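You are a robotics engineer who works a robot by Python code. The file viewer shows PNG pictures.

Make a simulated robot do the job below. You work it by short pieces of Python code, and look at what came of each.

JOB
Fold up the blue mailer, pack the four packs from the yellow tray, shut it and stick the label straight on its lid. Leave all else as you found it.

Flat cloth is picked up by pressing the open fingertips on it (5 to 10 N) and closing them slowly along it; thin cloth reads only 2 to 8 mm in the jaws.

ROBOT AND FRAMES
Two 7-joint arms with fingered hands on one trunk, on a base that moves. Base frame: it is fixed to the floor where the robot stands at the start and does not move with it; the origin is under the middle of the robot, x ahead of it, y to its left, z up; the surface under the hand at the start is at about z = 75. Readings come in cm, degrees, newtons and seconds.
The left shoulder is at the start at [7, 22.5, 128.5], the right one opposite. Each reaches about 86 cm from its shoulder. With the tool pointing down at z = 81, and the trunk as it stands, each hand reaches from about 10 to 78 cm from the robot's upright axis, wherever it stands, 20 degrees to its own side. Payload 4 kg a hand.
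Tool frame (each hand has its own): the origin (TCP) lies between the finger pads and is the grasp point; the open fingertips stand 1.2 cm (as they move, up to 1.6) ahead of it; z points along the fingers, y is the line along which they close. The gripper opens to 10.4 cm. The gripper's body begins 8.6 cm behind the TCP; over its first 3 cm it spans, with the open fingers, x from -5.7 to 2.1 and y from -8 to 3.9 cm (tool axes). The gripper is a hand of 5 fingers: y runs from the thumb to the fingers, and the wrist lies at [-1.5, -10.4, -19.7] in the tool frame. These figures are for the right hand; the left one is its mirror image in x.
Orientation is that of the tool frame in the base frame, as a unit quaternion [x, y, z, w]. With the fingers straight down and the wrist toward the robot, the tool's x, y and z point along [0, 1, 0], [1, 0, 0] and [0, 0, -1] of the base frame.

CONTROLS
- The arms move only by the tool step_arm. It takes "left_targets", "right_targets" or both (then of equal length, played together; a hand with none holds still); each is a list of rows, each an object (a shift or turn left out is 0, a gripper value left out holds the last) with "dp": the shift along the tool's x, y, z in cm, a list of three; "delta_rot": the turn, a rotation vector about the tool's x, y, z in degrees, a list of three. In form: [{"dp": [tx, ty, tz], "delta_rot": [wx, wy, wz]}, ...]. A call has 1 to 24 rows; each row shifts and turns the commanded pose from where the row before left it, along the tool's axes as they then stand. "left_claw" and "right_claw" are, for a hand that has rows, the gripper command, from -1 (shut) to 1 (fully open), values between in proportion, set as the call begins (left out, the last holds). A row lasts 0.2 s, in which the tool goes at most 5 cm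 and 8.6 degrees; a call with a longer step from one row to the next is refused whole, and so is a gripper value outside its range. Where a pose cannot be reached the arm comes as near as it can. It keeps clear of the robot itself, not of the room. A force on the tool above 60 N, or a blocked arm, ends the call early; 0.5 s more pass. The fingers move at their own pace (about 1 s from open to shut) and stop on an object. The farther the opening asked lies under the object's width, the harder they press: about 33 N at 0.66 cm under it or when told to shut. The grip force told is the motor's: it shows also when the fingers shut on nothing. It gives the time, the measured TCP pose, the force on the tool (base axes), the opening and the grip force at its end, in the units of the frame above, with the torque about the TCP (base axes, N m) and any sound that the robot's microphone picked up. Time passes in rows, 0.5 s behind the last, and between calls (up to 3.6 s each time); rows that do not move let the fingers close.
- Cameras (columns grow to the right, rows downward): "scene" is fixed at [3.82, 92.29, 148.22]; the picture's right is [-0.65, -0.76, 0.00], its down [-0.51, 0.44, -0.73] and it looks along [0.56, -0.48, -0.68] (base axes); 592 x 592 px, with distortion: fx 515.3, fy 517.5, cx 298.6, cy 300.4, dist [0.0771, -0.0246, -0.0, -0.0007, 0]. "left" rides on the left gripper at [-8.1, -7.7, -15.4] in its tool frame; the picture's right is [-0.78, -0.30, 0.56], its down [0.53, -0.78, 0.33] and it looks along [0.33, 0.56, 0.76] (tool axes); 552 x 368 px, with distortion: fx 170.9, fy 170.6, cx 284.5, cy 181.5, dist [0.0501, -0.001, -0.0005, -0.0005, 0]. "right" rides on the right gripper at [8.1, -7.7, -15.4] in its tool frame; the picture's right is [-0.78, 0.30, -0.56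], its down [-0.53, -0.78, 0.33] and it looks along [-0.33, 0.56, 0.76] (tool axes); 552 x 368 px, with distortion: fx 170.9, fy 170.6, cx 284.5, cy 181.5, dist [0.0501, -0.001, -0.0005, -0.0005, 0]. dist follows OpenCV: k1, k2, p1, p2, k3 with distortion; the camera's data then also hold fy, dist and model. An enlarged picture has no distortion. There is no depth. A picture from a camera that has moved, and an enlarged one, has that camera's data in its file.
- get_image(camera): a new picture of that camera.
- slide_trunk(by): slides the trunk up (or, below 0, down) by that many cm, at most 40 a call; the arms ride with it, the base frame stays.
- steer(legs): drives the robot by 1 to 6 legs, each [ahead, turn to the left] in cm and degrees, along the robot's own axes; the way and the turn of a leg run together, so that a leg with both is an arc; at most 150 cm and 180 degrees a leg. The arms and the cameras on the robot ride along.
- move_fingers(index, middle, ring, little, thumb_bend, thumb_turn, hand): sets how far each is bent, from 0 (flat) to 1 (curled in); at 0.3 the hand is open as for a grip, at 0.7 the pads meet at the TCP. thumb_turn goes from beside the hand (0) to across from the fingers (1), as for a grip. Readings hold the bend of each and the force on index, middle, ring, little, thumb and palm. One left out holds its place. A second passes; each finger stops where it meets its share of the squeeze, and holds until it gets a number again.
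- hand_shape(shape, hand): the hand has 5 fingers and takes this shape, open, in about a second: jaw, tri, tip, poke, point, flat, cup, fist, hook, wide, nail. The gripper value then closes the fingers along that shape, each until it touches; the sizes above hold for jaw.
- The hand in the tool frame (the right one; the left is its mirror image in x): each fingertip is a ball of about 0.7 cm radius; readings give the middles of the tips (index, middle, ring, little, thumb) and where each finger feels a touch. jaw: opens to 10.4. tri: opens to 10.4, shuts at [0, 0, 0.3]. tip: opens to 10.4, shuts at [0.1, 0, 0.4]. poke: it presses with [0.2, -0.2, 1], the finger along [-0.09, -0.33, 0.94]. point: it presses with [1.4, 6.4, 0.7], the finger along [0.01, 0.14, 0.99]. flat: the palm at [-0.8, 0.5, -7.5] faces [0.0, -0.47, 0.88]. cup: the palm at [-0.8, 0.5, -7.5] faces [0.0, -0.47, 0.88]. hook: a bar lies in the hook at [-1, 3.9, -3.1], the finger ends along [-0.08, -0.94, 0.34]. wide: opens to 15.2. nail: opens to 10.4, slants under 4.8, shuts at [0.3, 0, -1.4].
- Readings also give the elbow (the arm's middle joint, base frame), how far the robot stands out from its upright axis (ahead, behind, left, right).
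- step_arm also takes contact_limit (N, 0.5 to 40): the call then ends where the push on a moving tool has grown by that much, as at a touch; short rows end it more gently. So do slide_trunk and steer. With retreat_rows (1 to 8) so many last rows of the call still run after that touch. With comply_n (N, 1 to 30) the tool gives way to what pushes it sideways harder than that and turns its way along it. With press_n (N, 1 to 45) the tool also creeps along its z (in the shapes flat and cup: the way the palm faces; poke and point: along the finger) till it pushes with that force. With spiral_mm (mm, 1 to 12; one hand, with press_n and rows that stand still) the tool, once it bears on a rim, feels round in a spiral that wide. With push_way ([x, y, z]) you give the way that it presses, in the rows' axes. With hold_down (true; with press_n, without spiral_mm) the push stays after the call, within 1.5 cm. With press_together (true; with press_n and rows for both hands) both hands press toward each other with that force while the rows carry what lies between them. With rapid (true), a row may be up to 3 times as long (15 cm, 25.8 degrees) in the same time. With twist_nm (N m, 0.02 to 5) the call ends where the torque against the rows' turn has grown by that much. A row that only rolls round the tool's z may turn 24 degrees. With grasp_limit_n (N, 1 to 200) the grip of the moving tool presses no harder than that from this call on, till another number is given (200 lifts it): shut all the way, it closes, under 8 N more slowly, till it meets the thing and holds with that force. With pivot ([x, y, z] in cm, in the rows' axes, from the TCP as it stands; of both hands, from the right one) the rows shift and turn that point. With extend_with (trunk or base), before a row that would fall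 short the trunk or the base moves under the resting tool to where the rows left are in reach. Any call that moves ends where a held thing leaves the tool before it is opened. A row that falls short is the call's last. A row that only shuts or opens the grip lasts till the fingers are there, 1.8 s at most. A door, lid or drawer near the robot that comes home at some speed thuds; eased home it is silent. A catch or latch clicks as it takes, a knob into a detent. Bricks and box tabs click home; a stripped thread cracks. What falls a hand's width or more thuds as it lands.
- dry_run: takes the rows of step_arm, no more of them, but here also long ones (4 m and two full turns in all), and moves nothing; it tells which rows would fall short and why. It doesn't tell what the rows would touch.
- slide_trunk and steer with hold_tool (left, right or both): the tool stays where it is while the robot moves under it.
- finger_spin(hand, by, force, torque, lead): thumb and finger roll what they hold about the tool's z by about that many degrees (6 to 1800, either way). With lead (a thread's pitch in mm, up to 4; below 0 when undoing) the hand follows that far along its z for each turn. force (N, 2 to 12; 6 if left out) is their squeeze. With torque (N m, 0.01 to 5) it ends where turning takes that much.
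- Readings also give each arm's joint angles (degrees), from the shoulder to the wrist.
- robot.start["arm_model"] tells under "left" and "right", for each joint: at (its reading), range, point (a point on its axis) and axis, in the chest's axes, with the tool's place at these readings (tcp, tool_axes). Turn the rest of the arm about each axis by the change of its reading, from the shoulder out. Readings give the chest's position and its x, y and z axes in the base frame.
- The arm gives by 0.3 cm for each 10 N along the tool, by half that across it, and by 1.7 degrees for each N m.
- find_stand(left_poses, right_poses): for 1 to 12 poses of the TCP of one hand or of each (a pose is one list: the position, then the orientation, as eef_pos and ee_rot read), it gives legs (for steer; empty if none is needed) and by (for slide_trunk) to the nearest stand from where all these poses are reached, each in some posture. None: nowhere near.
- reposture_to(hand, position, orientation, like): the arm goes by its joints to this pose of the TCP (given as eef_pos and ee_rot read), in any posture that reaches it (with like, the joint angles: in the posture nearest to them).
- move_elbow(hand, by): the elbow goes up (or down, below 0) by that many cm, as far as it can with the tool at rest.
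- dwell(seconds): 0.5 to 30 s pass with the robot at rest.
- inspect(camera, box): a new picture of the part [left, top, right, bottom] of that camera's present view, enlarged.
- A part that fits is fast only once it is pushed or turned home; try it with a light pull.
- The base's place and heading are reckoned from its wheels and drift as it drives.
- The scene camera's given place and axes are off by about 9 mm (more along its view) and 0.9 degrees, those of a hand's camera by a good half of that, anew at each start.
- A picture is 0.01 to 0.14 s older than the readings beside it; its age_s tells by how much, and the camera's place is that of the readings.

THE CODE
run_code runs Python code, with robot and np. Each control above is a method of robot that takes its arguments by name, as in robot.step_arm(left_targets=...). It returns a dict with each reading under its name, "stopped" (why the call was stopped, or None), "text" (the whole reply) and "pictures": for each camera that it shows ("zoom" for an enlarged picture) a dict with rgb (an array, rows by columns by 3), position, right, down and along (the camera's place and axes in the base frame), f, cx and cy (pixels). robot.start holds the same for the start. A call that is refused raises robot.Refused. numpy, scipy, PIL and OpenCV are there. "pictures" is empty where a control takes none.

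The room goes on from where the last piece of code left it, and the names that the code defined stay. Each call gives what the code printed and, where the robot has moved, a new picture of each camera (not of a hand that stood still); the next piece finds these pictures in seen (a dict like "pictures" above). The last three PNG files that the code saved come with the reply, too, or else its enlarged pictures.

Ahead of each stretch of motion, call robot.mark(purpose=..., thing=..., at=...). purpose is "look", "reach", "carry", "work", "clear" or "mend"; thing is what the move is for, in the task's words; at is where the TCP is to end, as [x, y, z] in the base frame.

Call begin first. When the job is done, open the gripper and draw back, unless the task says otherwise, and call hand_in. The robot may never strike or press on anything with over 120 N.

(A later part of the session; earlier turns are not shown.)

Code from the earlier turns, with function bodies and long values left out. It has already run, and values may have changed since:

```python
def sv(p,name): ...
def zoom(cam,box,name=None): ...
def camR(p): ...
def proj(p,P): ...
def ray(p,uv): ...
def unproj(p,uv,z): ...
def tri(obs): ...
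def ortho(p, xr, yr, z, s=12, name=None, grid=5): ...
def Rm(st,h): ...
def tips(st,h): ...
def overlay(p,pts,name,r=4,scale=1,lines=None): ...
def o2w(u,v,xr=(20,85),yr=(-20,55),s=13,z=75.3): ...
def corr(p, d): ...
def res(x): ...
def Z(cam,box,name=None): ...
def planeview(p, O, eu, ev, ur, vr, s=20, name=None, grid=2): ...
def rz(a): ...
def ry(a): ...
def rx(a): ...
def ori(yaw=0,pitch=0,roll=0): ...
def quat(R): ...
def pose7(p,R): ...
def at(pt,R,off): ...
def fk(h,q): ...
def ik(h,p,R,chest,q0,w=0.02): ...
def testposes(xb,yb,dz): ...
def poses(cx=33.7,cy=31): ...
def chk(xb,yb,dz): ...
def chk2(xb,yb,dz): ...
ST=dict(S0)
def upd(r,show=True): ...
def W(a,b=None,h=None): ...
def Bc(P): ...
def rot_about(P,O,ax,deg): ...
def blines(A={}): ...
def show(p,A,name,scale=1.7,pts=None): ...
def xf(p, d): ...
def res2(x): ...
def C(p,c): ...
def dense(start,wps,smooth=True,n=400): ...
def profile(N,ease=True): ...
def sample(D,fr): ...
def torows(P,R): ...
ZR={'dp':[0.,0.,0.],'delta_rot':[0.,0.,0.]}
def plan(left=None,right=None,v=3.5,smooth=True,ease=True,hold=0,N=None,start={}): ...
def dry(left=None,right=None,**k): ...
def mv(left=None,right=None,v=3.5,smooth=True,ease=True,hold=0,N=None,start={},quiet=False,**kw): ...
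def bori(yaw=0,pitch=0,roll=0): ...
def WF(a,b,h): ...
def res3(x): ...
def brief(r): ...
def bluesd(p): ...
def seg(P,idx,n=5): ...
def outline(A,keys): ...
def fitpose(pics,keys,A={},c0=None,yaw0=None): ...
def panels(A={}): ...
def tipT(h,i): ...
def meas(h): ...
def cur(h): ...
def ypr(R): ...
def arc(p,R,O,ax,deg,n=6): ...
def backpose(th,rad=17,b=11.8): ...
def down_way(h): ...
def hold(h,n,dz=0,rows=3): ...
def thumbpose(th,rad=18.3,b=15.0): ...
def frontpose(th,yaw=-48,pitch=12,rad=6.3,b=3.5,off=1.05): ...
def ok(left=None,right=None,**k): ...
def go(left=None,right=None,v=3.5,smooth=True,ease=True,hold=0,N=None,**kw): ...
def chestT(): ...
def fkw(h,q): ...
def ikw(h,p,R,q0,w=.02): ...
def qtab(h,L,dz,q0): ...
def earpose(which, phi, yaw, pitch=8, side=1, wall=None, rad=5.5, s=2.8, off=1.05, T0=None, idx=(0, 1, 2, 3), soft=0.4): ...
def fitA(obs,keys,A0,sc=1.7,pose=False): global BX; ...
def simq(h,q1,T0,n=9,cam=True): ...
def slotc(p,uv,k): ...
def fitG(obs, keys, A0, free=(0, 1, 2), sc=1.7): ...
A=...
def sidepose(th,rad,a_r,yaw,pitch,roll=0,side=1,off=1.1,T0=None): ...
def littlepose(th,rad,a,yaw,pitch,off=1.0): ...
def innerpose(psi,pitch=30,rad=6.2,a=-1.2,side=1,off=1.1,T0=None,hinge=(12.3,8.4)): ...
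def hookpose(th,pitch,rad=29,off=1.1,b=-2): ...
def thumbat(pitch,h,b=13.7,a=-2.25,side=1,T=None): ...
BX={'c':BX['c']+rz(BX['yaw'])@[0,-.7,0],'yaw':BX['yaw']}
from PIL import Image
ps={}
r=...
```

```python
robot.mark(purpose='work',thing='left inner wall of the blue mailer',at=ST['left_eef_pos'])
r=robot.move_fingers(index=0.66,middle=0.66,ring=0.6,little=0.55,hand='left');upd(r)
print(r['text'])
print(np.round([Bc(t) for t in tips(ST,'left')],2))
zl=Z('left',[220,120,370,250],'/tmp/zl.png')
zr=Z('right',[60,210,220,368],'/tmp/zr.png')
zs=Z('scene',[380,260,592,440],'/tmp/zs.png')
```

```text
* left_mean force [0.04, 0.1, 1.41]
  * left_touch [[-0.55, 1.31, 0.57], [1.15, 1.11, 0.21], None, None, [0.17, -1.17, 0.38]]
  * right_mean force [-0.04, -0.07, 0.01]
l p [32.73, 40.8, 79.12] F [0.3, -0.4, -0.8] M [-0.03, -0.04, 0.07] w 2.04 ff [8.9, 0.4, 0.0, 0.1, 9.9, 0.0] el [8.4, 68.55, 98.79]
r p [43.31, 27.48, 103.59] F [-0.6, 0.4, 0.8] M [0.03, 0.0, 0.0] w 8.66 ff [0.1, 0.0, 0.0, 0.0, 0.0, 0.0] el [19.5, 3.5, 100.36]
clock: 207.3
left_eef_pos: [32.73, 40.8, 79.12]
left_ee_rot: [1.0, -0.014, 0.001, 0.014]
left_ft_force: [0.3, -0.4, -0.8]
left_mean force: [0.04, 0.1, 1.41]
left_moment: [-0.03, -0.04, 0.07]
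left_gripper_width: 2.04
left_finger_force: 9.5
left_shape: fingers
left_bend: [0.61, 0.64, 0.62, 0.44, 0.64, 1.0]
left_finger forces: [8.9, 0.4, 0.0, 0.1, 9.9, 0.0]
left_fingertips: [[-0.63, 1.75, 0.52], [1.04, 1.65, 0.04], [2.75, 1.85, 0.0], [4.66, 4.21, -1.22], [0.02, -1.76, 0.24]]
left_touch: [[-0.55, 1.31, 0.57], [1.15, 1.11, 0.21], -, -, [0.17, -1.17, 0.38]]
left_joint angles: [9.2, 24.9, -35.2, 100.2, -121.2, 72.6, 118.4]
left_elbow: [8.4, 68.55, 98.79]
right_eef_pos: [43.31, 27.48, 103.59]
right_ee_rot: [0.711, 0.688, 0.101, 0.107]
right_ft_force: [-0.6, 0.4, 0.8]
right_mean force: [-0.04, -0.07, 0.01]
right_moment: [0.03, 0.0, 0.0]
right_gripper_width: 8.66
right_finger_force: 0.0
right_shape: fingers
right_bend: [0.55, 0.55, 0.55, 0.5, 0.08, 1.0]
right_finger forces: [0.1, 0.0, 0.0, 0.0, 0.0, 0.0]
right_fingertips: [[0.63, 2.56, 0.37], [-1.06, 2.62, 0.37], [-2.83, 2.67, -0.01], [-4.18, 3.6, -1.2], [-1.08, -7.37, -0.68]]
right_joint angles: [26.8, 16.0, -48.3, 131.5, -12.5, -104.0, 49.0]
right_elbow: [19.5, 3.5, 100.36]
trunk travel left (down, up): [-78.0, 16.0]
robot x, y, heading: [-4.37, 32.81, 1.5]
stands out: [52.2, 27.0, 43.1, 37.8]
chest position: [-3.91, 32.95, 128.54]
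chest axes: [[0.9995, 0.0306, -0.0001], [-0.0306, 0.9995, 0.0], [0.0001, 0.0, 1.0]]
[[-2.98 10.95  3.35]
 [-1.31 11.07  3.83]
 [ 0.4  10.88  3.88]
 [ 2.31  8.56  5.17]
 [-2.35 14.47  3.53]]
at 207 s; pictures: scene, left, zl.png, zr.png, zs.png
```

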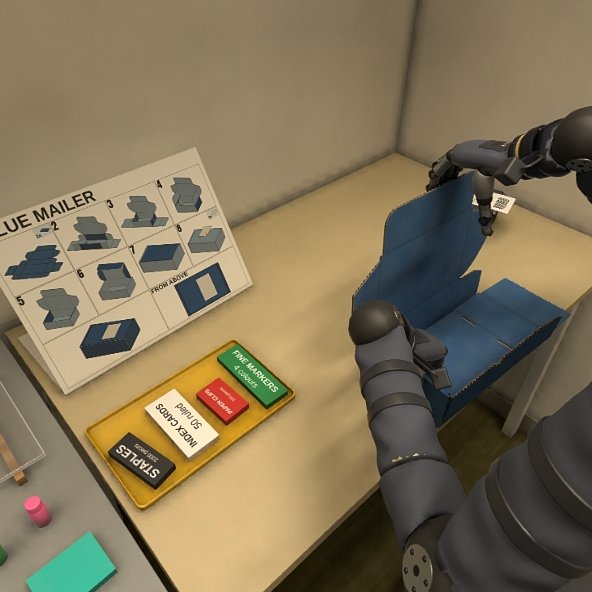

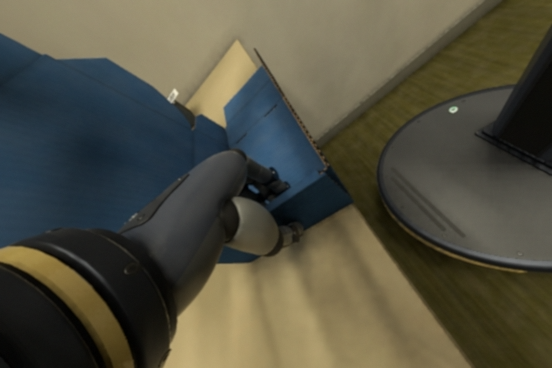

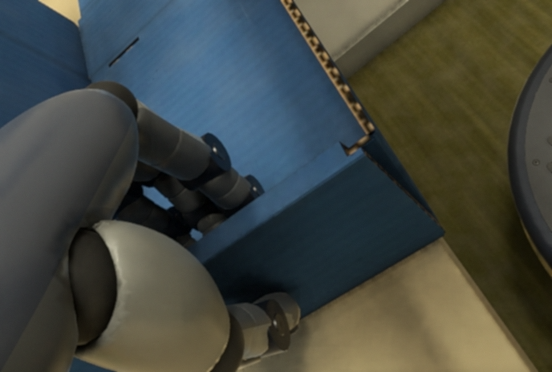

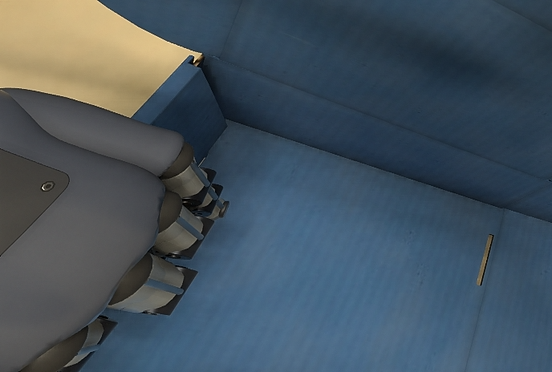

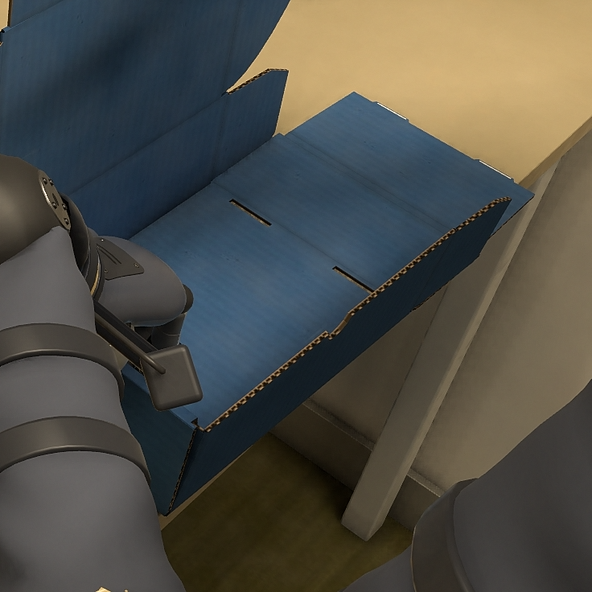

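```python
zr=Z('right',[95,225,165,315],'/tmp/zr.png')
zl=Z('left',[265,150,360,235],'/tmp/zl.png')
zs=Z('scene',[420,365,480,425],'/tmp/zs.png')
```

```text
at 207 s; pictures: zr.png, zl.png, zs.png
```

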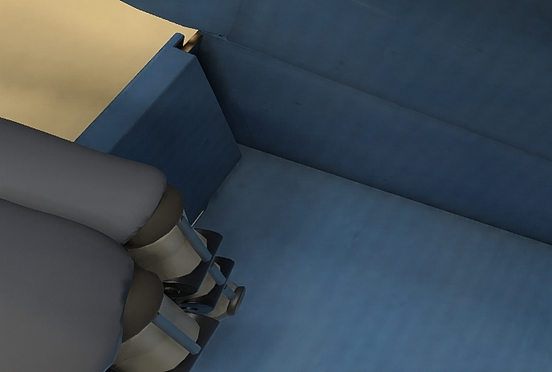

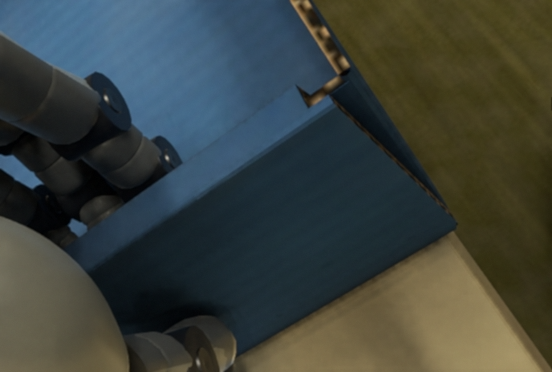

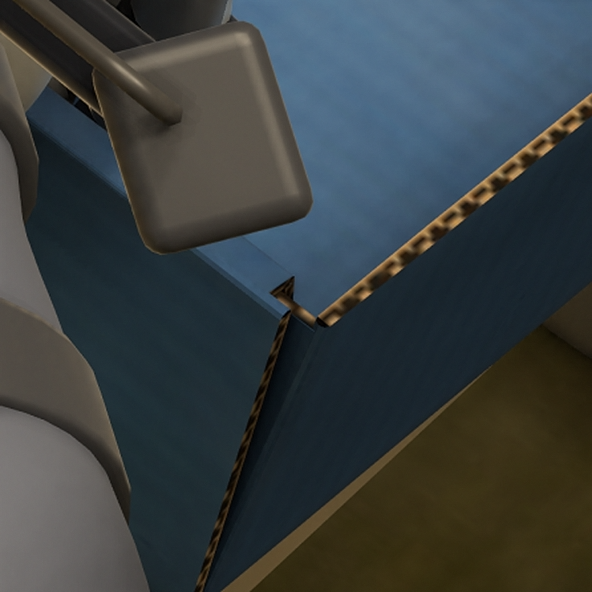

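```python
zr2=Z('right',[60,210,320,368],'/tmp/zr2.png')
zs2=Z('scene',[380,260,592,440],'/tmp/zs2.png')
# right slots in scene zoom (from previous picture of same box)
for uv in [(231,201),(269,224),(335,268),(372,291),(354,92),(533,193)]:
    print(uv,Bc(unproj(zs2,uv,75.3)))
for uv in [(241,156),(206,209),(192,228),(240,146)]:
    print(uv,Bc(unproj(zr,uv,75.3)))
print({k:np.round(v,2).tolist() for k,v in panels({}).items()})
```

```text
(231, 201) [[  6.58 -10.3    0.  ]]
(269, 224) [[  3.44 -10.55   0.  ]]
(335, 268) [[ -2.01 -10.63   0.  ]]
(372, 291) [[ -4.83 -10.81   0.  ]]
(354, 92) [[  8.75 -27.56   0.  ]]
(533, 193) [[ -6.04 -28.05   0.  ]]
(241, 156) [[ 7.45 11.19  0.  ]]
(206, 209) [[ 5.5  10.97  0.  ]]
(192, 228) [[ 4.84 10.93  0.  ]]
(240, 146) [[ 7.75 11.46  0.  ]]
{'floor': [[-8.1, -12.52, 0.0], [-8.1, 12.52, 0.0], [8.1, 12.52, 0.0], [8.1, -12.52, 0.0]], 'front': [[-8.1, -12.23, 0.0], [-8.1, 12.23, 0.0], [-16.2, 12.23, 0.0], [-16.2, -12.23, 0.0]], 'back': [[8.1, -12.23, 0.0], [8.1, 12.23, 0.0], [16.25, 12.23, 0.0], [16.25, -12.23, 0.0]], 'lid': [[16.25, -11.43, 0.0], [16.25, 11.43, 0.0], [32.21, 11.43, 0.0], [32.21, -11.43, 0.0]], 'tuck': [[32.21, -11.03, 0.0], [32.21, 11.03, 0.0], [37.97, 11.03, 0.0], [39.26, 10.44, 0.0], [39.81, 9.14, 0.0], [39.81, -9.14, 0.0], [39.26, -10.44, 0.0], [37.97, -11.03, 0.0]], 'efL': [[-8.45, 12.23, 0.0], [-8.45, 19.28, 0.0], [-9.05, 19.88, 0.0], [-14.41, 19.88, 0.0], [-15.61, 17.4, 0.0], [-15.9, 12.23, 0.0]], 'ebL': [[8.45, 12.23, 0.0], [8.45, 19.28, 0.0], [9.05, 19.88, 0.0], [14.41, 19.88, 0.0], [15.61, 17.4, 0.0], [15.9, 12.23, 0.0]], 'wL': [[16.5, 11.43, 0.0], [17.2, 13.42, 0.0], [18.69, 15.41, 0.0], [23.06, 18.69, 0.0], [28.93, 18.69, 0.0], [31.51, 11.43, 0.0]], 'oL': [[-8.25, 12.52, 0.0], [-8.25, 20.68, 0.0], [8.25,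 20.68, 0.0], [8.25, 12.52, 0.0]], 'iL': [[-7.85, 21.37, 0.0], [-7.55, 29.27, 0.0], [7.55, 29.27, 0.0], [7.85, 21.37, 0.0]], 'sL-4': [[-5.96, 11.71, 0.0], [-5.96, 12.13, 0.0], [-2.58, 12.13, 0.0], [-2.58, 11.71, 0.0]], 'sL4': [[2.58, 11.71, 0.0], [2.58, 12.13, 0.0], [5.96, 12.13, 0.0], [5.96, 11.71, 0.0]], 'efR': [[-8.45, -12.23, 0.0], [-8.45, -19.28, 0.0], [-9.05, -19.88, 0.0], [-14.41, -19.88, 0.0], [-15.61, -17.4, 0.0], [-15.9, -12.23, 0.0]], 'ebR': [[8.45, -12.23, 0.0], [8.45, -19.28, 0.0], [9.05, -19.88, 0.0], [14.41, -19.88, 0.0], [15.61, -17.4, 0.0], [15.9, -12.23, 0.0]], 'wR': [[16.5, -11.43, 0.0], [17.2, -13.42, 0.0], [18.69, -15.41, 0.0], [23.06, -18.69, 0.0], [28.93, -18.69, 0.0], [31.51, -11.43, 0.0]], 'oR': [[-8.25, -12.52, 0.0], [-8.25, -20.68, 0.0], [8.25, -20.68, 0.0], [8.25, -12.52, 0.0]], 'iR': [[-7.85, -21.37, 0.0], [-7.55, -29.27, 0.0], [7.55, -29.27, 0.0], [7.85, -21.37, 0.0]], 'sR-4': [[-5.96, -11.71, 0.0], [-5.96, -12.13, 0.0], [-2.58, -12.13, 0.0], [-2.58, -11.71, 0.0]], 'sR4': [[2.58, -11.71, 0.0], [2.58, -12.13, 0.0], [5.96, -12.13, 0.0], [5.96, -11.71, 0.0]]}
at 207 s; pictures: zr2.png, zs2.png
```

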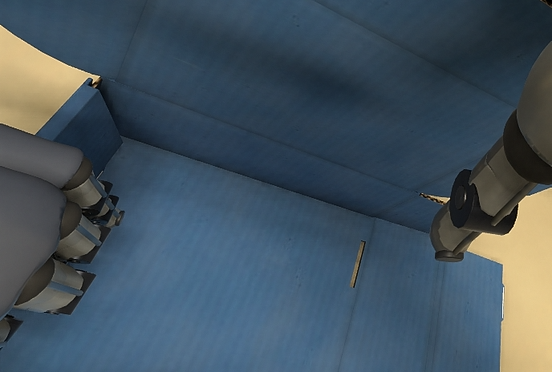

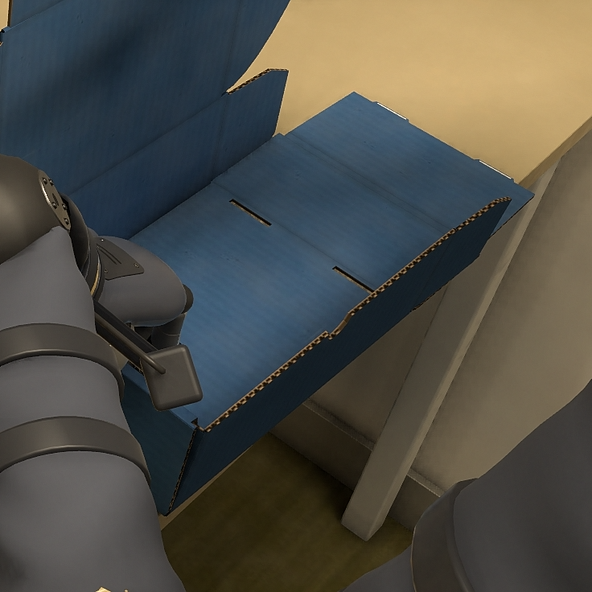

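```python
r=robot.move_fingers(index=0.8,middle=0.8,ring=0.72,hand='left');upd(r)
print({k:r[k] for k in r if k.startswith('left_') or 'sound' in k or 'hear' in k})
print([l for l in r['text'].split('\n') if not l.startswith(('left','right'))])
print(np.round([Bc(t) for t in tips(ST,'left')],2))
zr=Z('right',[95,225,165,315],'/tmp/zr.png')
zl=Z('left',[265,150,360,235],'/tmp/zl.png')
zs=Z('scene',[380,260,592,440],'/tmp/zs.png')
```

```text
* left_mean force [-0.26, -0.04, -0.02]
  * left_touch [[-0.54, 0.41, 0.48], [0.81, 0.14, 0.19], [2.66, -0.14, -0.18], None, [-0.01, -2.0, 0.43]]
  * right_mean force [-0.01, 0.01, -0.08]
l p [32.74, 40.79, 79.14] F [0.1, -0.1, -0.1] M [0.04, 0.03, -0.06] w 1.84 ff [7.3, 1.8, 3.0, 0.1, 13.0, 0.0] el [8.41, 68.61, 98.82]
r p [43.32, 27.48, 103.57] F [-0.2, 0.2, -0.1] M [-0.01, 0.02, 0.0] w 8.68 ff [0.0, 0.0, 0.1, 0.0, 0.0, 0.1] el [19.5, 3.5, 100.36]
{'left_eef_pos': [32.74, 40.79, 79.14], 'left_ee_rot': [1.0, -0.015, 0.0, 0.013], 'left_ft_force': [0.1, -0.1, -0.1], 'left_mean force': [-0.26, -0.04, -0.02], 'left_moment': [0.04, 0.03, -0.06], 'left_gripper_width': 1.84, 'left_finger_force': 12.9, 'left_shape': 'fingers', 'left_bend': [0.7, 0.72, 0.72, 0.44, 0.61, 1.0], 'left_finger forces': [7.3, 1.8, 3.0, 0.1, 13.0, 0.0], 'left_fingertips': [[-0.61, 0.81, 0.35], [1.02, 0.77, -0.3], [2.71, 0.43, -0.27], [4.66, 4.21, -1.22], [-0.07, -2.53, 0.56]], 'left_touch': [[-0.54, 0.41, 0.48], [0.81, 0.14, 0.19], [2.66, -0.14, -0.18], None, [-0.01, -2.0, 0.43]], 'left_joint angles': [9.3, 24.9, -35.3, 100.2, -121.2, 72.7, 118.3], 'left_elbow': [8.41, 68.61, 98.82]}
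['clock: 208.6', 'trunk travel left (down, up): [-78.0, 16.0]', 'robot x, y, heading: [-4.37, 32.81, 1.4]', 'stands out: [52.2, 27.0, 43.1, 37.8]', 'chest position: [-3.9, 32.94, 128.54]', 'chest axes: [[0.9995, 0.0305, -0.0002], [-0.0305, 0.9995, 0.0], [0.0002, 0.0, 1.0]]']
[[-2.96 11.89  3.51]
 [-1.33 11.95  4.16]
 [ 0.36 12.29  4.12]
 [ 2.32  8.54  5.17]
 [-2.43 15.22  3.21]]
at 209 s; pictures: scene, zr.png, zl.png, zs.png
```

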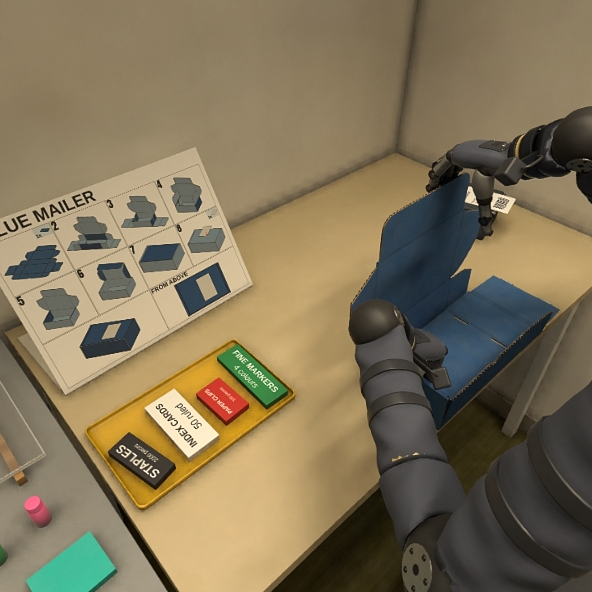

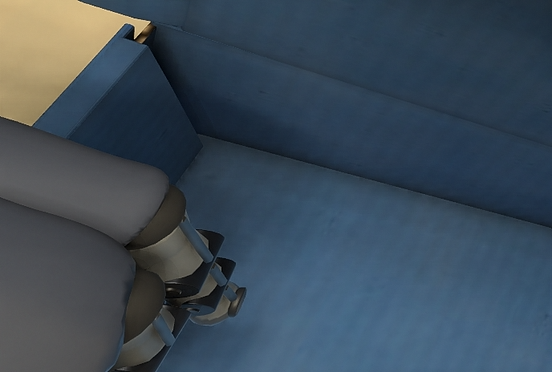

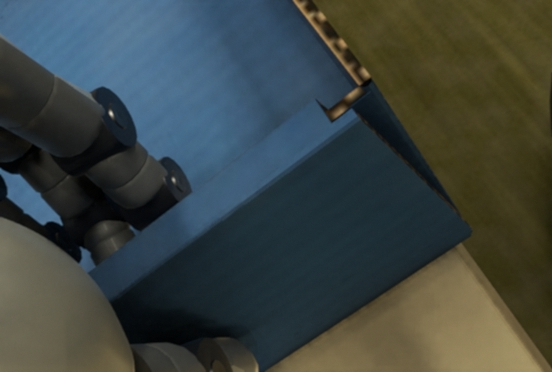

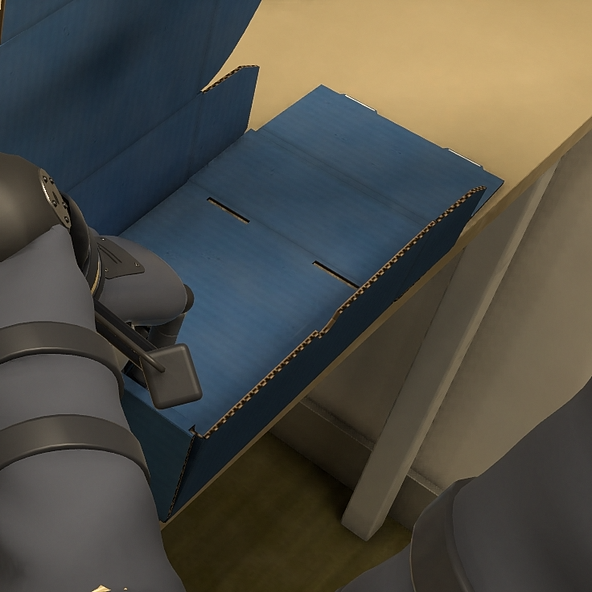

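```python
zr2=Z('right',[60,210,320,368],'/tmp/zr2.png')
obs=[(zs,(228,210),'sR4',None),(zs,(322,85),'iR',2),(zs,(503,180),'iR',1)]
A,B=fitG(obs,[],A,sc=1)
BX.update(B)
show(zs,A,'/tmp/zs.png',1.7);show(zr2,A,'/tmp/zr2.png',1.7)
for uv in [(203,146),(177,183),(200,135)]:
    print(uv,Bc(unproj(zr,uv,75.3)))
print(np.round([Bc(t) for t in tips(ST,'left')],2))
zl=Z('left',[230,110,380,250]);show(zl,A,'/tmp/zl.png',1.7)
```

```text
{} {'c': array([35.56, 30.13, 75.3 ]), 'yaw': np.float64(3.2929027791850856)} roll,pitch,z [0. 0. 0.] res [-0.9  0.1 -1.6 -1.1  2.4  0.5]
(203, 146) [[7.41 9.71 0.  ]]
(177, 183) [[6.04 9.67 0.  ]]
(200, 135) [[ 7.75 10.02  0.  ]]
[[-2.88 10.04  3.51]
 [-1.26  9.96  4.16]
 [ 0.46 10.15  4.12]
 [ 2.07  6.24  5.17]
 [-2.06 13.32  3.21]]
at 209 s; pictures: zs.png, zr2.png, zl.png
```

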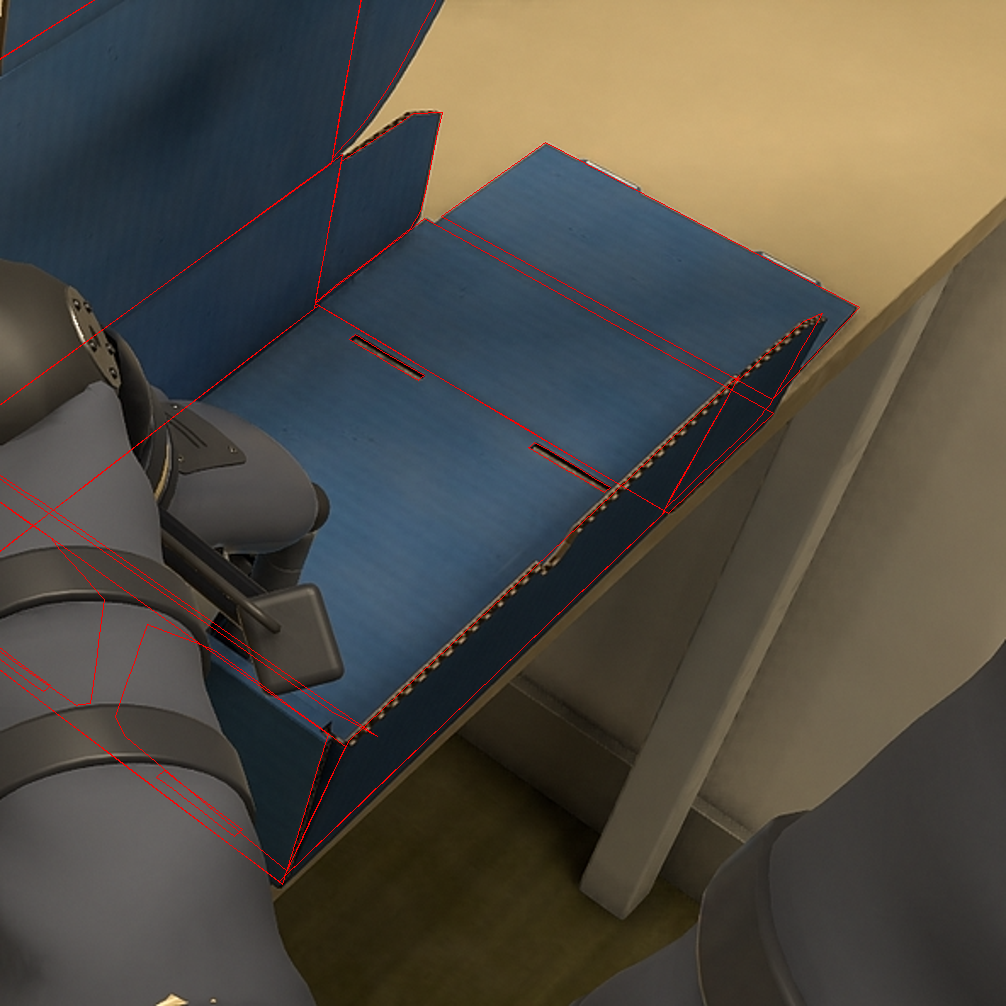

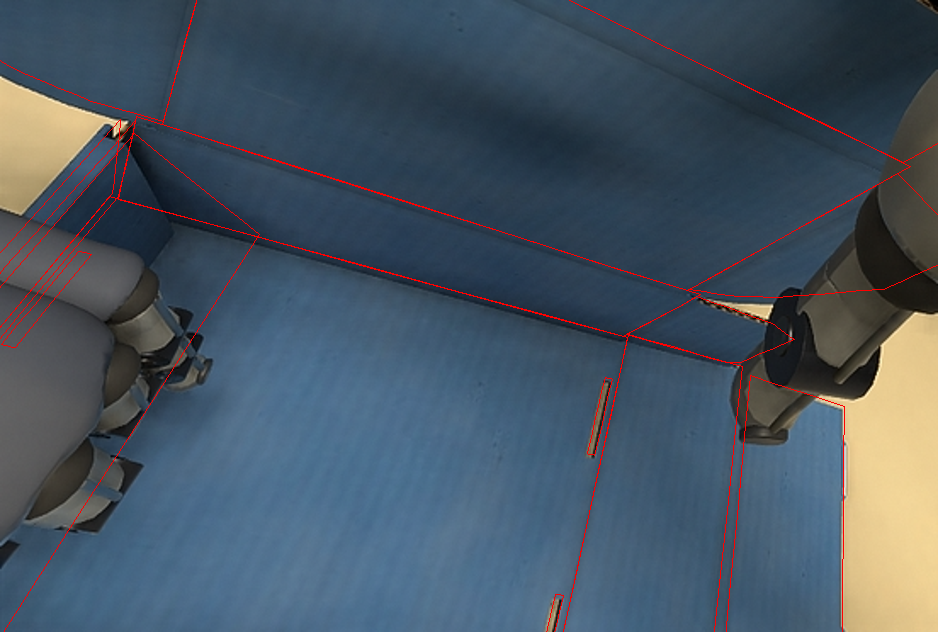

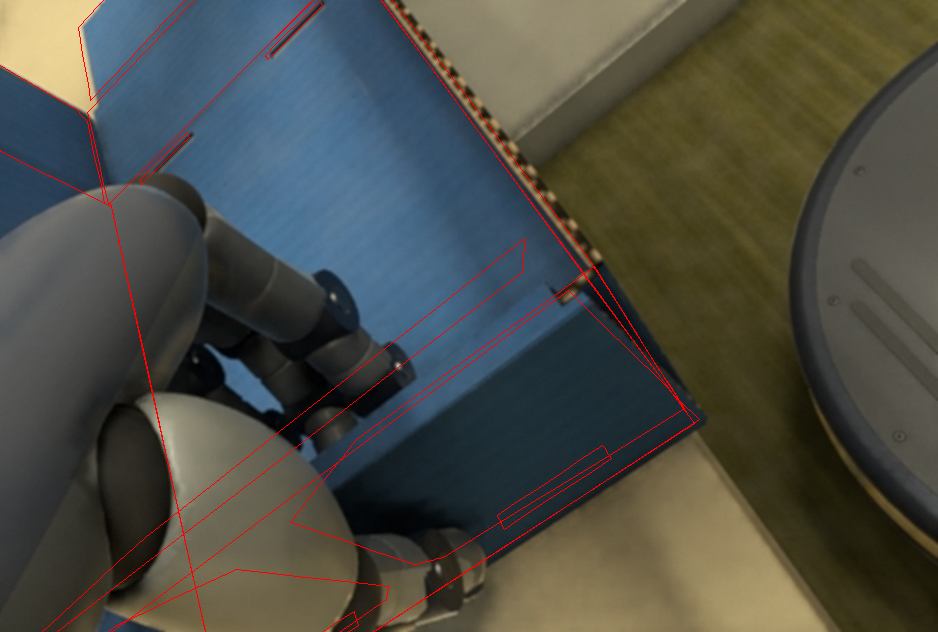

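```python
def rep(r,h='left'):
    print([l for l in r['text'].split('\n') if not l.startswith(('left','right','chest','stands','trunk','robot x'))])
    print('bend',ST[h+'_bend'],'tips',np.round([Bc(t) for t in tips(ST,h)],2).tolist())
r=robot.move_fingers(thumb_bend=0.8,hand='left');upd(r);rep(r)
zr=Z('right',[95,225,165,315],'/tmp/zr.png')
zl=Z('left',[265,150,360,235],'/tmp/zl.png')
zs=Z('scene',[380,260,592,440],'/tmp/zs.png')
```

```text
* left_mean force [-0.33, -0.12, 0.27]
  * left_touch [[-0.49, 0.42, 0.39], [0.94, 0.06, -0.28], [2.54, -0.07, -0.19], None, [0.1, -1.52, 0.39]]
  * right_mean force [0.3, -0.2, 0.08]
  * right_touch [None, None, [-2.8, 2.1, -0.21], None, None]
l p [32.72, 40.78, 79.11] F [0.8, 0.2, 1.0] M [-0.01, -0.04, -0.06] w 1.29 ff [10.0, 1.6, 12.6, 0.1, 23.6, 0.0] el [8.41, 68.61, 98.82]
r p [43.31, 27.48, 103.57] F [0.3, -0.4, 0.2] M [0.0, 0.04, 0.05] w 8.68 ff [0.0, 0.0, 0.5, 0.0, 0.0, 0.1] el [19.5, 3.5, 100.36]
['clock: 209.6']
bend [0.7, 0.72, 0.72, 0.44, 0.63, 1.0] tips [[-2.68, 10.09, 3.44], [-1.28, 9.95, 4.14], [0.33, 10.3, 4.14], [2.04, 6.23, 5.18], [-2.02, 12.67, 3.3]]
at 210 s; pictures: scene, left, zr.png, zl.png, zs.png
```

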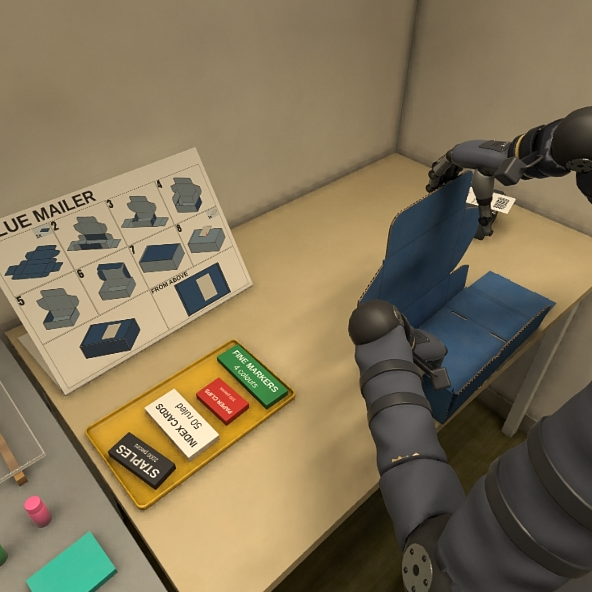

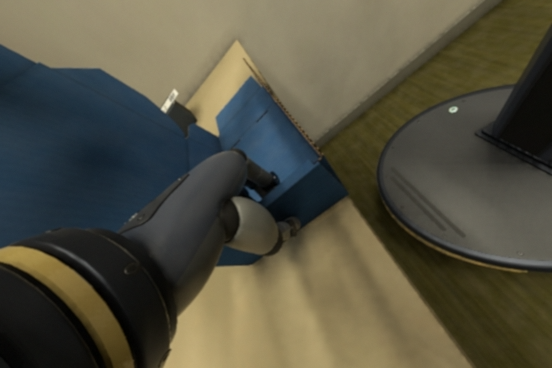

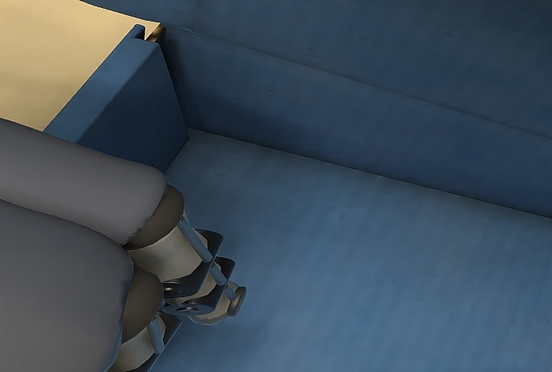

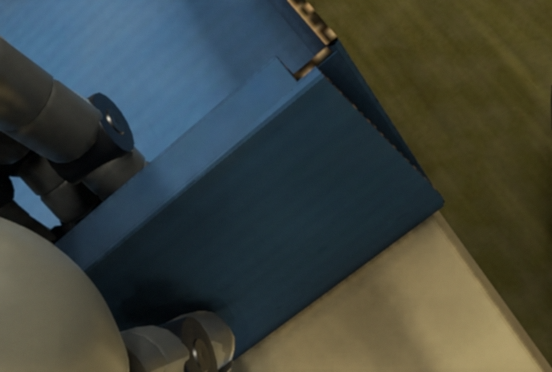

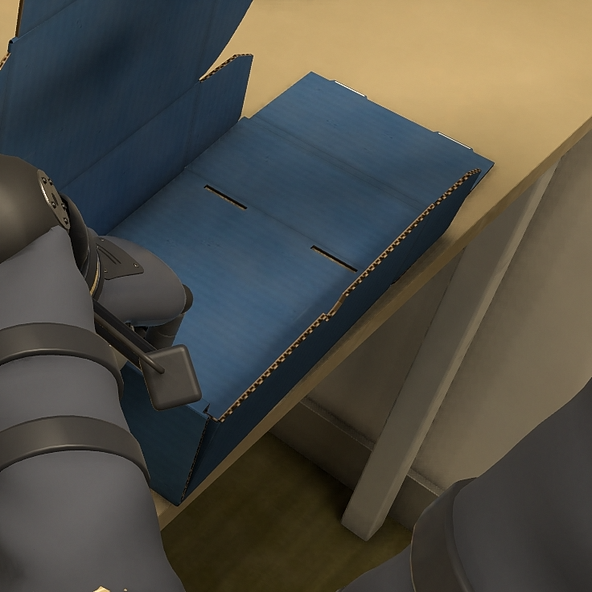

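```python
obs=[(zs,(225,197),'sR4',None),(zs,(333,258),'sR-4',None),(zs,(311,72),'iR',2),(zs,(494,163),'iR',1)]
A,B=fitG(obs,[],A,sc=1)
BX.update(B);A['iL']=175
for uv in [(189,139),(163,171),(188,128)]:
    print(uv,Bc(unproj(zr,uv,75.3)))
print(np.round([Bc(t) for t in tips(ST,'left')],2))
zr=Z('right',[100,228,140,278]);sv(zr,'/tmp/zr.png')
zs1=Z('scene',[435,385,475,425]);sv(zs1,'/tmp/zs.png')
show(zl,A,'/tmp/zl.png',1.7)
```

```text
{} {'c': array([36.16, 29.06, 75.3 ]), 'yaw': np.float64(5.0260901441363295)} roll,pitch,z [0. 0. 0.] res [-0.7  0.4 -0.3  0.7 -0.5 -1.1  1.5 -0.5]
(189, 139) [[ 7.32 11.12  0.  ]]
(163, 171) [[ 6.1  11.21  0.  ]]
(188, 128) [[ 7.67 11.37  0.  ]]
[[-2.87 11.29  3.44]
 [-1.48 11.1   4.14]
 [ 0.14 11.4   4.14]
 [ 1.72  7.28  5.18]
 [-2.13 13.84  3.3 ]]
at 210 s; pictures: zr.png, zs.png, zl.png
```

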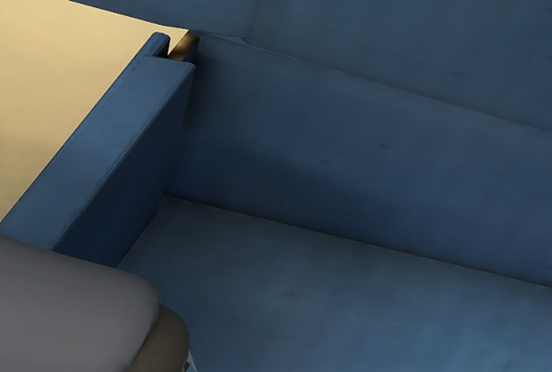

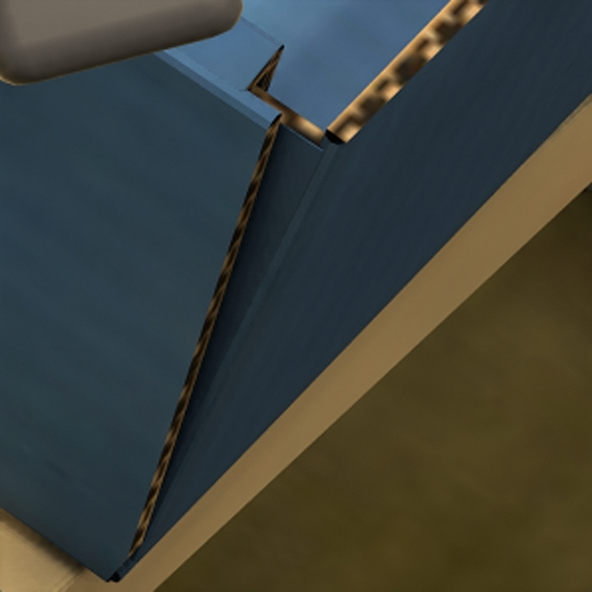

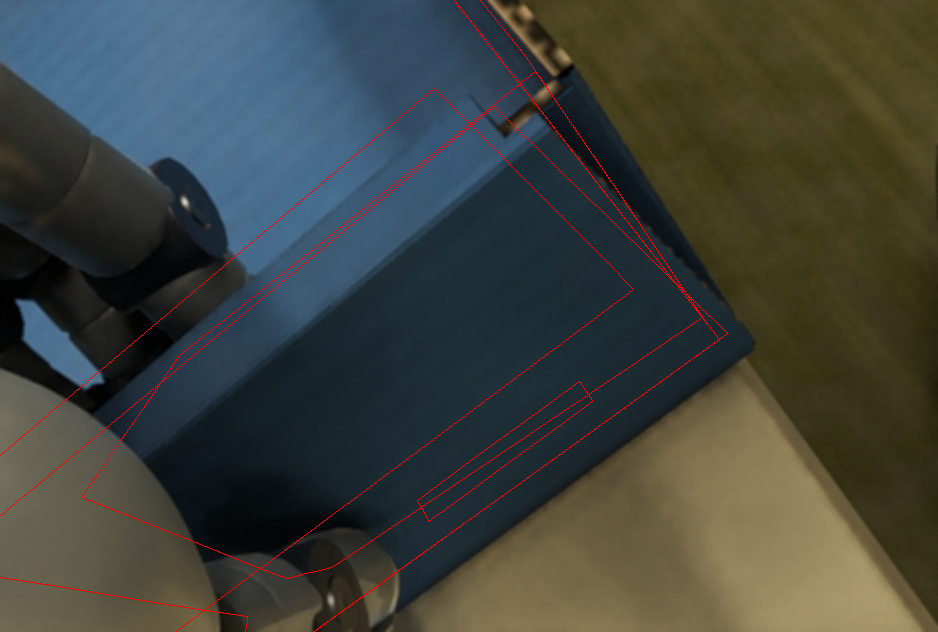

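```python
p,R=cur('left')
robot.mark(purpose='work',thing='left inner wall of the blue mailer',at=(p+[0,0,-1.2]).tolist())
r=mv(left=[(p+[0,0,-1.2],R)],N=4,ease=False,contact_limit=22);rep(r)
zr=Z('right',[100,228,140,278],'/tmp/zr.png')
zs1=Z('scene',[435,385,475,425],'/tmp/zs.png')
zl=Z('left',[265,150,360,235],'/tmp/zl.png')
```

```text
* left_touch [[-0.93, 0.18, 0.34], [0.99, -0.07, -0.45], [2.69, -0.2, -0.22], None, [-0.08, -0.79, 0.22]]
l p [32.74, 40.84, 78.8] F [-1.7, 3.6, 17.8] M [0.13, -0.03, 0.06] w 0.56 ff [14.8, 2.5, 3.8, 0.0, 24.6, 0.1] el [8.46, 68.66, 98.61]
r p [43.22, 27.5, 103.85] F [-0.6, 0.6, 0.8] M [-0.02, 0.01, -0.03] w 8.68 ff [0.1, 0.1, 0.2, 0.0, 0.1, 0.0] el [19.52, 3.41, 100.73]
['clock: 211.4']
bend [0.7, 0.73, 0.72, 0.44, 0.64, 1.0] tips [[-3.43, 11.53, 3.17], [-1.39, 11.36, 3.92], [0.26, 11.51, 3.81], [1.7, 7.35, 4.95], [-2.31, 13.33, 3.24]]
at 211 s; pictures: scene, left, zr.png, zs.png, zl.png
```

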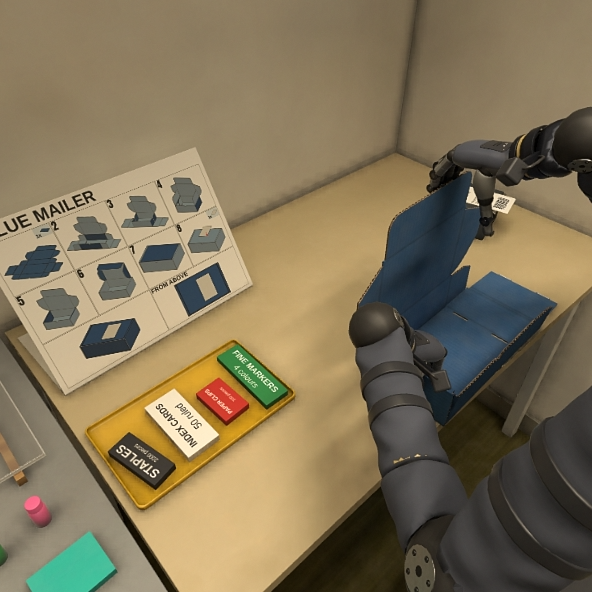

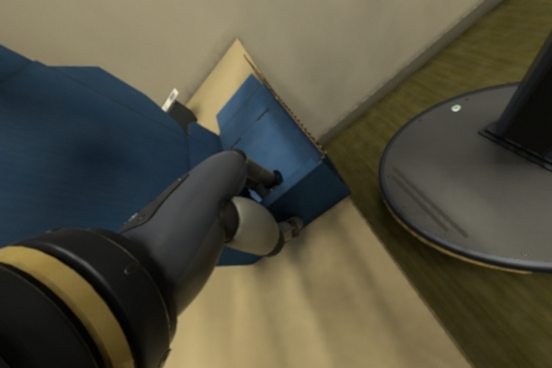

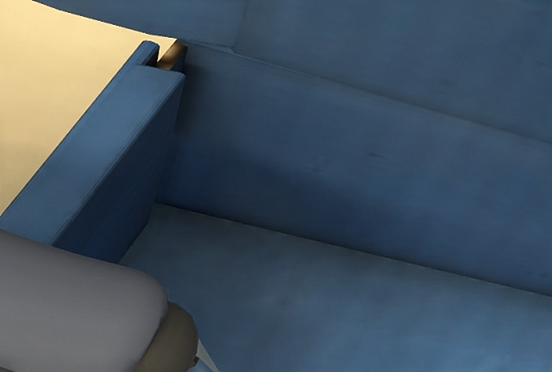

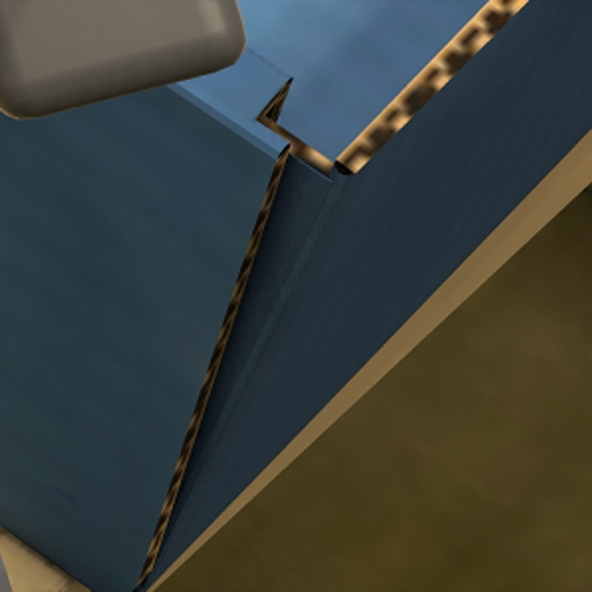

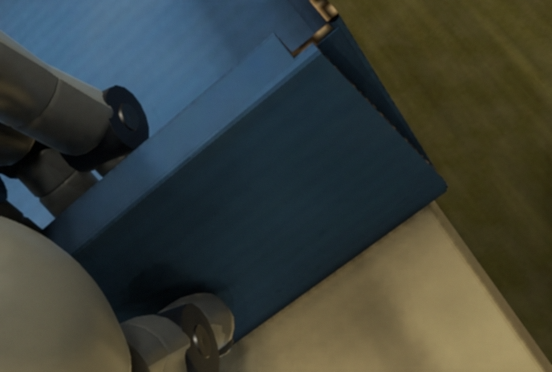

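```python
r=robot.move_fingers(thumb_bend=0.61,hand='left');upd(r);rep(r)
zr=Z('right',[100,228,140,278],'/tmp/zr.png')
zs1=Z('scene',[435,385,475,425],'/tmp/zs.png')
zl=Z('left',[265,150,360,235],'/tmp/zl.png')
```

```text
* left_mean force [-0.23, 0.73, 4.12]
  * left_touch [[-0.95, 0.0, 0.37], None, [2.7, -0.44, -0.32], None, [-0.07, -1.09, 0.13]]
  * right_mean force [0.26, 0.05, -0.24]
  * heard click, click
l p [32.81, 40.84, 77.94] F [0.8, -0.4, 0.3] M [-0.01, 0.01, -0.03] w 1.08 ff [0.7, 0.0, 0.3, 0.1, 1.4, 0.1] el [8.3, 68.48, 98.67]
r p [43.32, 27.48, 103.73] F [0.6, -0.4, 0.7] M [0.01, 0.0, 0.01] w 8.68 ff [0.0, 0.1, 0.1, 0.1, 0.0, 0.0] el [19.64, 3.7, 100.33]
['clock: 212.6', 'heard: click, click']
bend [0.7, 0.73, 0.72, 0.55, 0.61, 1.0] tips [[-3.35, 11.57, 2.33], [-1.32, 11.35, 3.05], [0.33, 11.49, 2.94], [1.61, 8.65, 4.03], [-2.19, 13.8, 2.38]]
at 213 s; pictures: scene, left, zr.png, zs.png, zl.png
```

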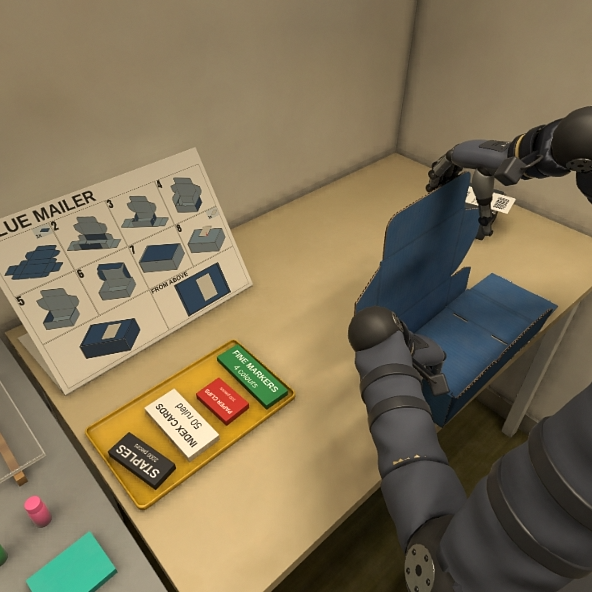

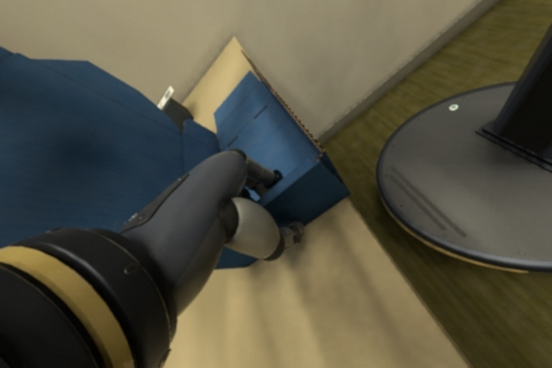

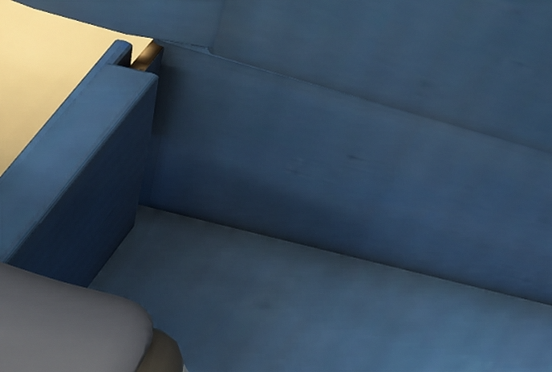

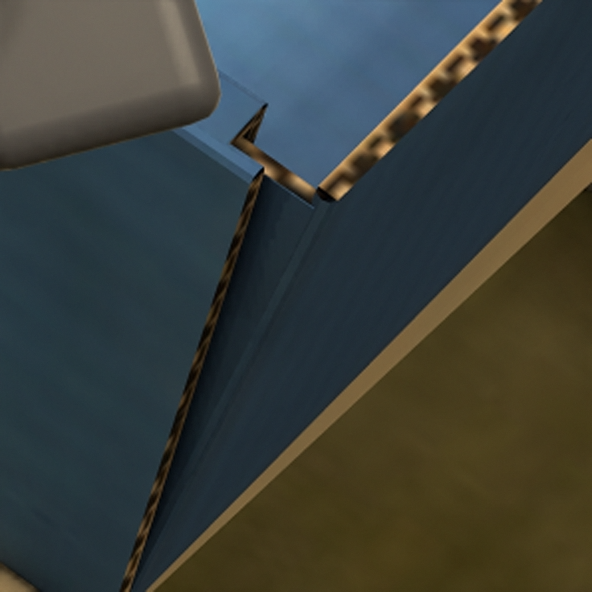

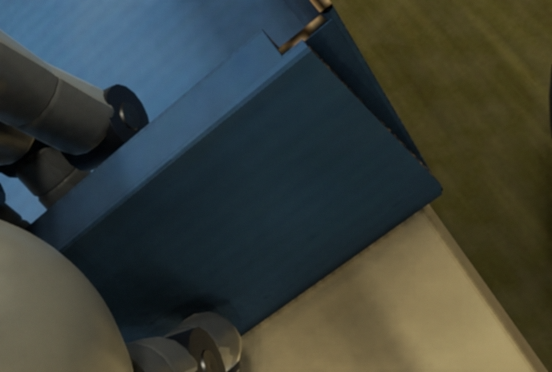

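```python
robot.mark(purpose='clear',thing='blue mailer (lid top)',at=ST['right_eef_pos'])
r=upd(robot.hand_shape(shape='wide',hand='right'));rep(r,'right');print(ST['right_fingertips'])
WD=np.array(ST['right_fingertips'])
robot.mark(purpose='work',thing='blue mailer (grip the latched left wall)',at=ST['left_eef_pos'])
r=upd(robot.move_fingers(thumb_bend=0.68,hand='left'));rep(r)
A.update(iL=180,back=84,front=84)
zs=Z('scene',[340,160,592,440]);show(zs,A,'/tmp/zs.png')
zs2=Z('scene',[380,260,592,440],'/tmp/zs2.png')
zr=Z('right',[0,100,400,368]);show(zr,A,'/tmp/zr.png')
print(robot.dry_run(right_targets=[ZR]).keys())
```

```text
* left_touch [[-1.1, 0.15, 0.25], None, [2.55, -0.19, -0.32], None, [-0.04, -0.95, 0.21]]
l p [32.81, 40.83, 77.92] F [0.1, 0.7, 0.0] M [0.01, 0.03, -0.03] w 0.95 ff [1.2, 0.2, 0.9, 0.0, 2.3, 0.0] el [8.3, 68.48, 98.67]
r p [43.32, 27.46, 103.72] F [0.5, -0.1, -0.4] M [-0.01, -0.01, 0.0] w 15.01 ff [0.1, 0.0, 0.0, 0.1, 0.1, 0.0] el [19.84, 3.47, 100.24]
['clock: 213.5']
bend [0.14, 0.19, 0.16, 0.07, 0.0, 1.0] tips [[14.46, -2.53, 32.18], [14.05, -4.21, 31.7], [13.86, -5.84, 32.2], [12.32, -7.48, 33.51], [-1.45, -1.33, 27.46]]
[[0.6, 8.22, -1.42], [-1.12, 7.89, -1.01], [-2.76, 8.05, -1.49], [-4.58, 7.16, -3.12], [-0.14, -8.4, -1.57]]
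  * left_mean force [-0.22, 0.55, 0.91]
  * left_touch [[-1.03, 0.19, 0.24], [0.99, 0.01, -0.42], [2.53, -0.24, -0.28], None, [0.12, -0.95, 0.46]]
  * right_mean force [0.07, -0.04, 0.07]
l p [32.75, 40.7, 77.95] F [0.4, 0.1, 1.8] M [0.03, 0.03, -0.05] w 0.92 ff [2.0, 0.4, 3.4, 0.0, 5.7, 0.0] el [8.56, 68.36, 98.76]
r p [43.3, 27.45, 103.72] F [0.1, -0.8, 0.1] M [0.0, 0.03, -0.02] w 15.21 ff [0.0, 0.1, 0.0, 0.0, 0.1, 0.1] el [19.84, 3.47, 100.24]
['clock: 214.4']
bend [0.7, 0.72, 0.72, 0.55, 0.69, 1.0] tips [[-3.43, 11.26, 2.25], [-1.39, 11.21, 3.06], [0.26, 11.36, 2.94], [1.54, 8.51, 4.03], [-2.22, 13.23, 2.16]]
dict_keys(['stopped', 'text', 'every row is in reach', 'right fingertips at the last pose, as now bent (base frame)', 'pictures'])
at 214 s; pictures: scene, right, zs.png, zs2.png, zr.png
```

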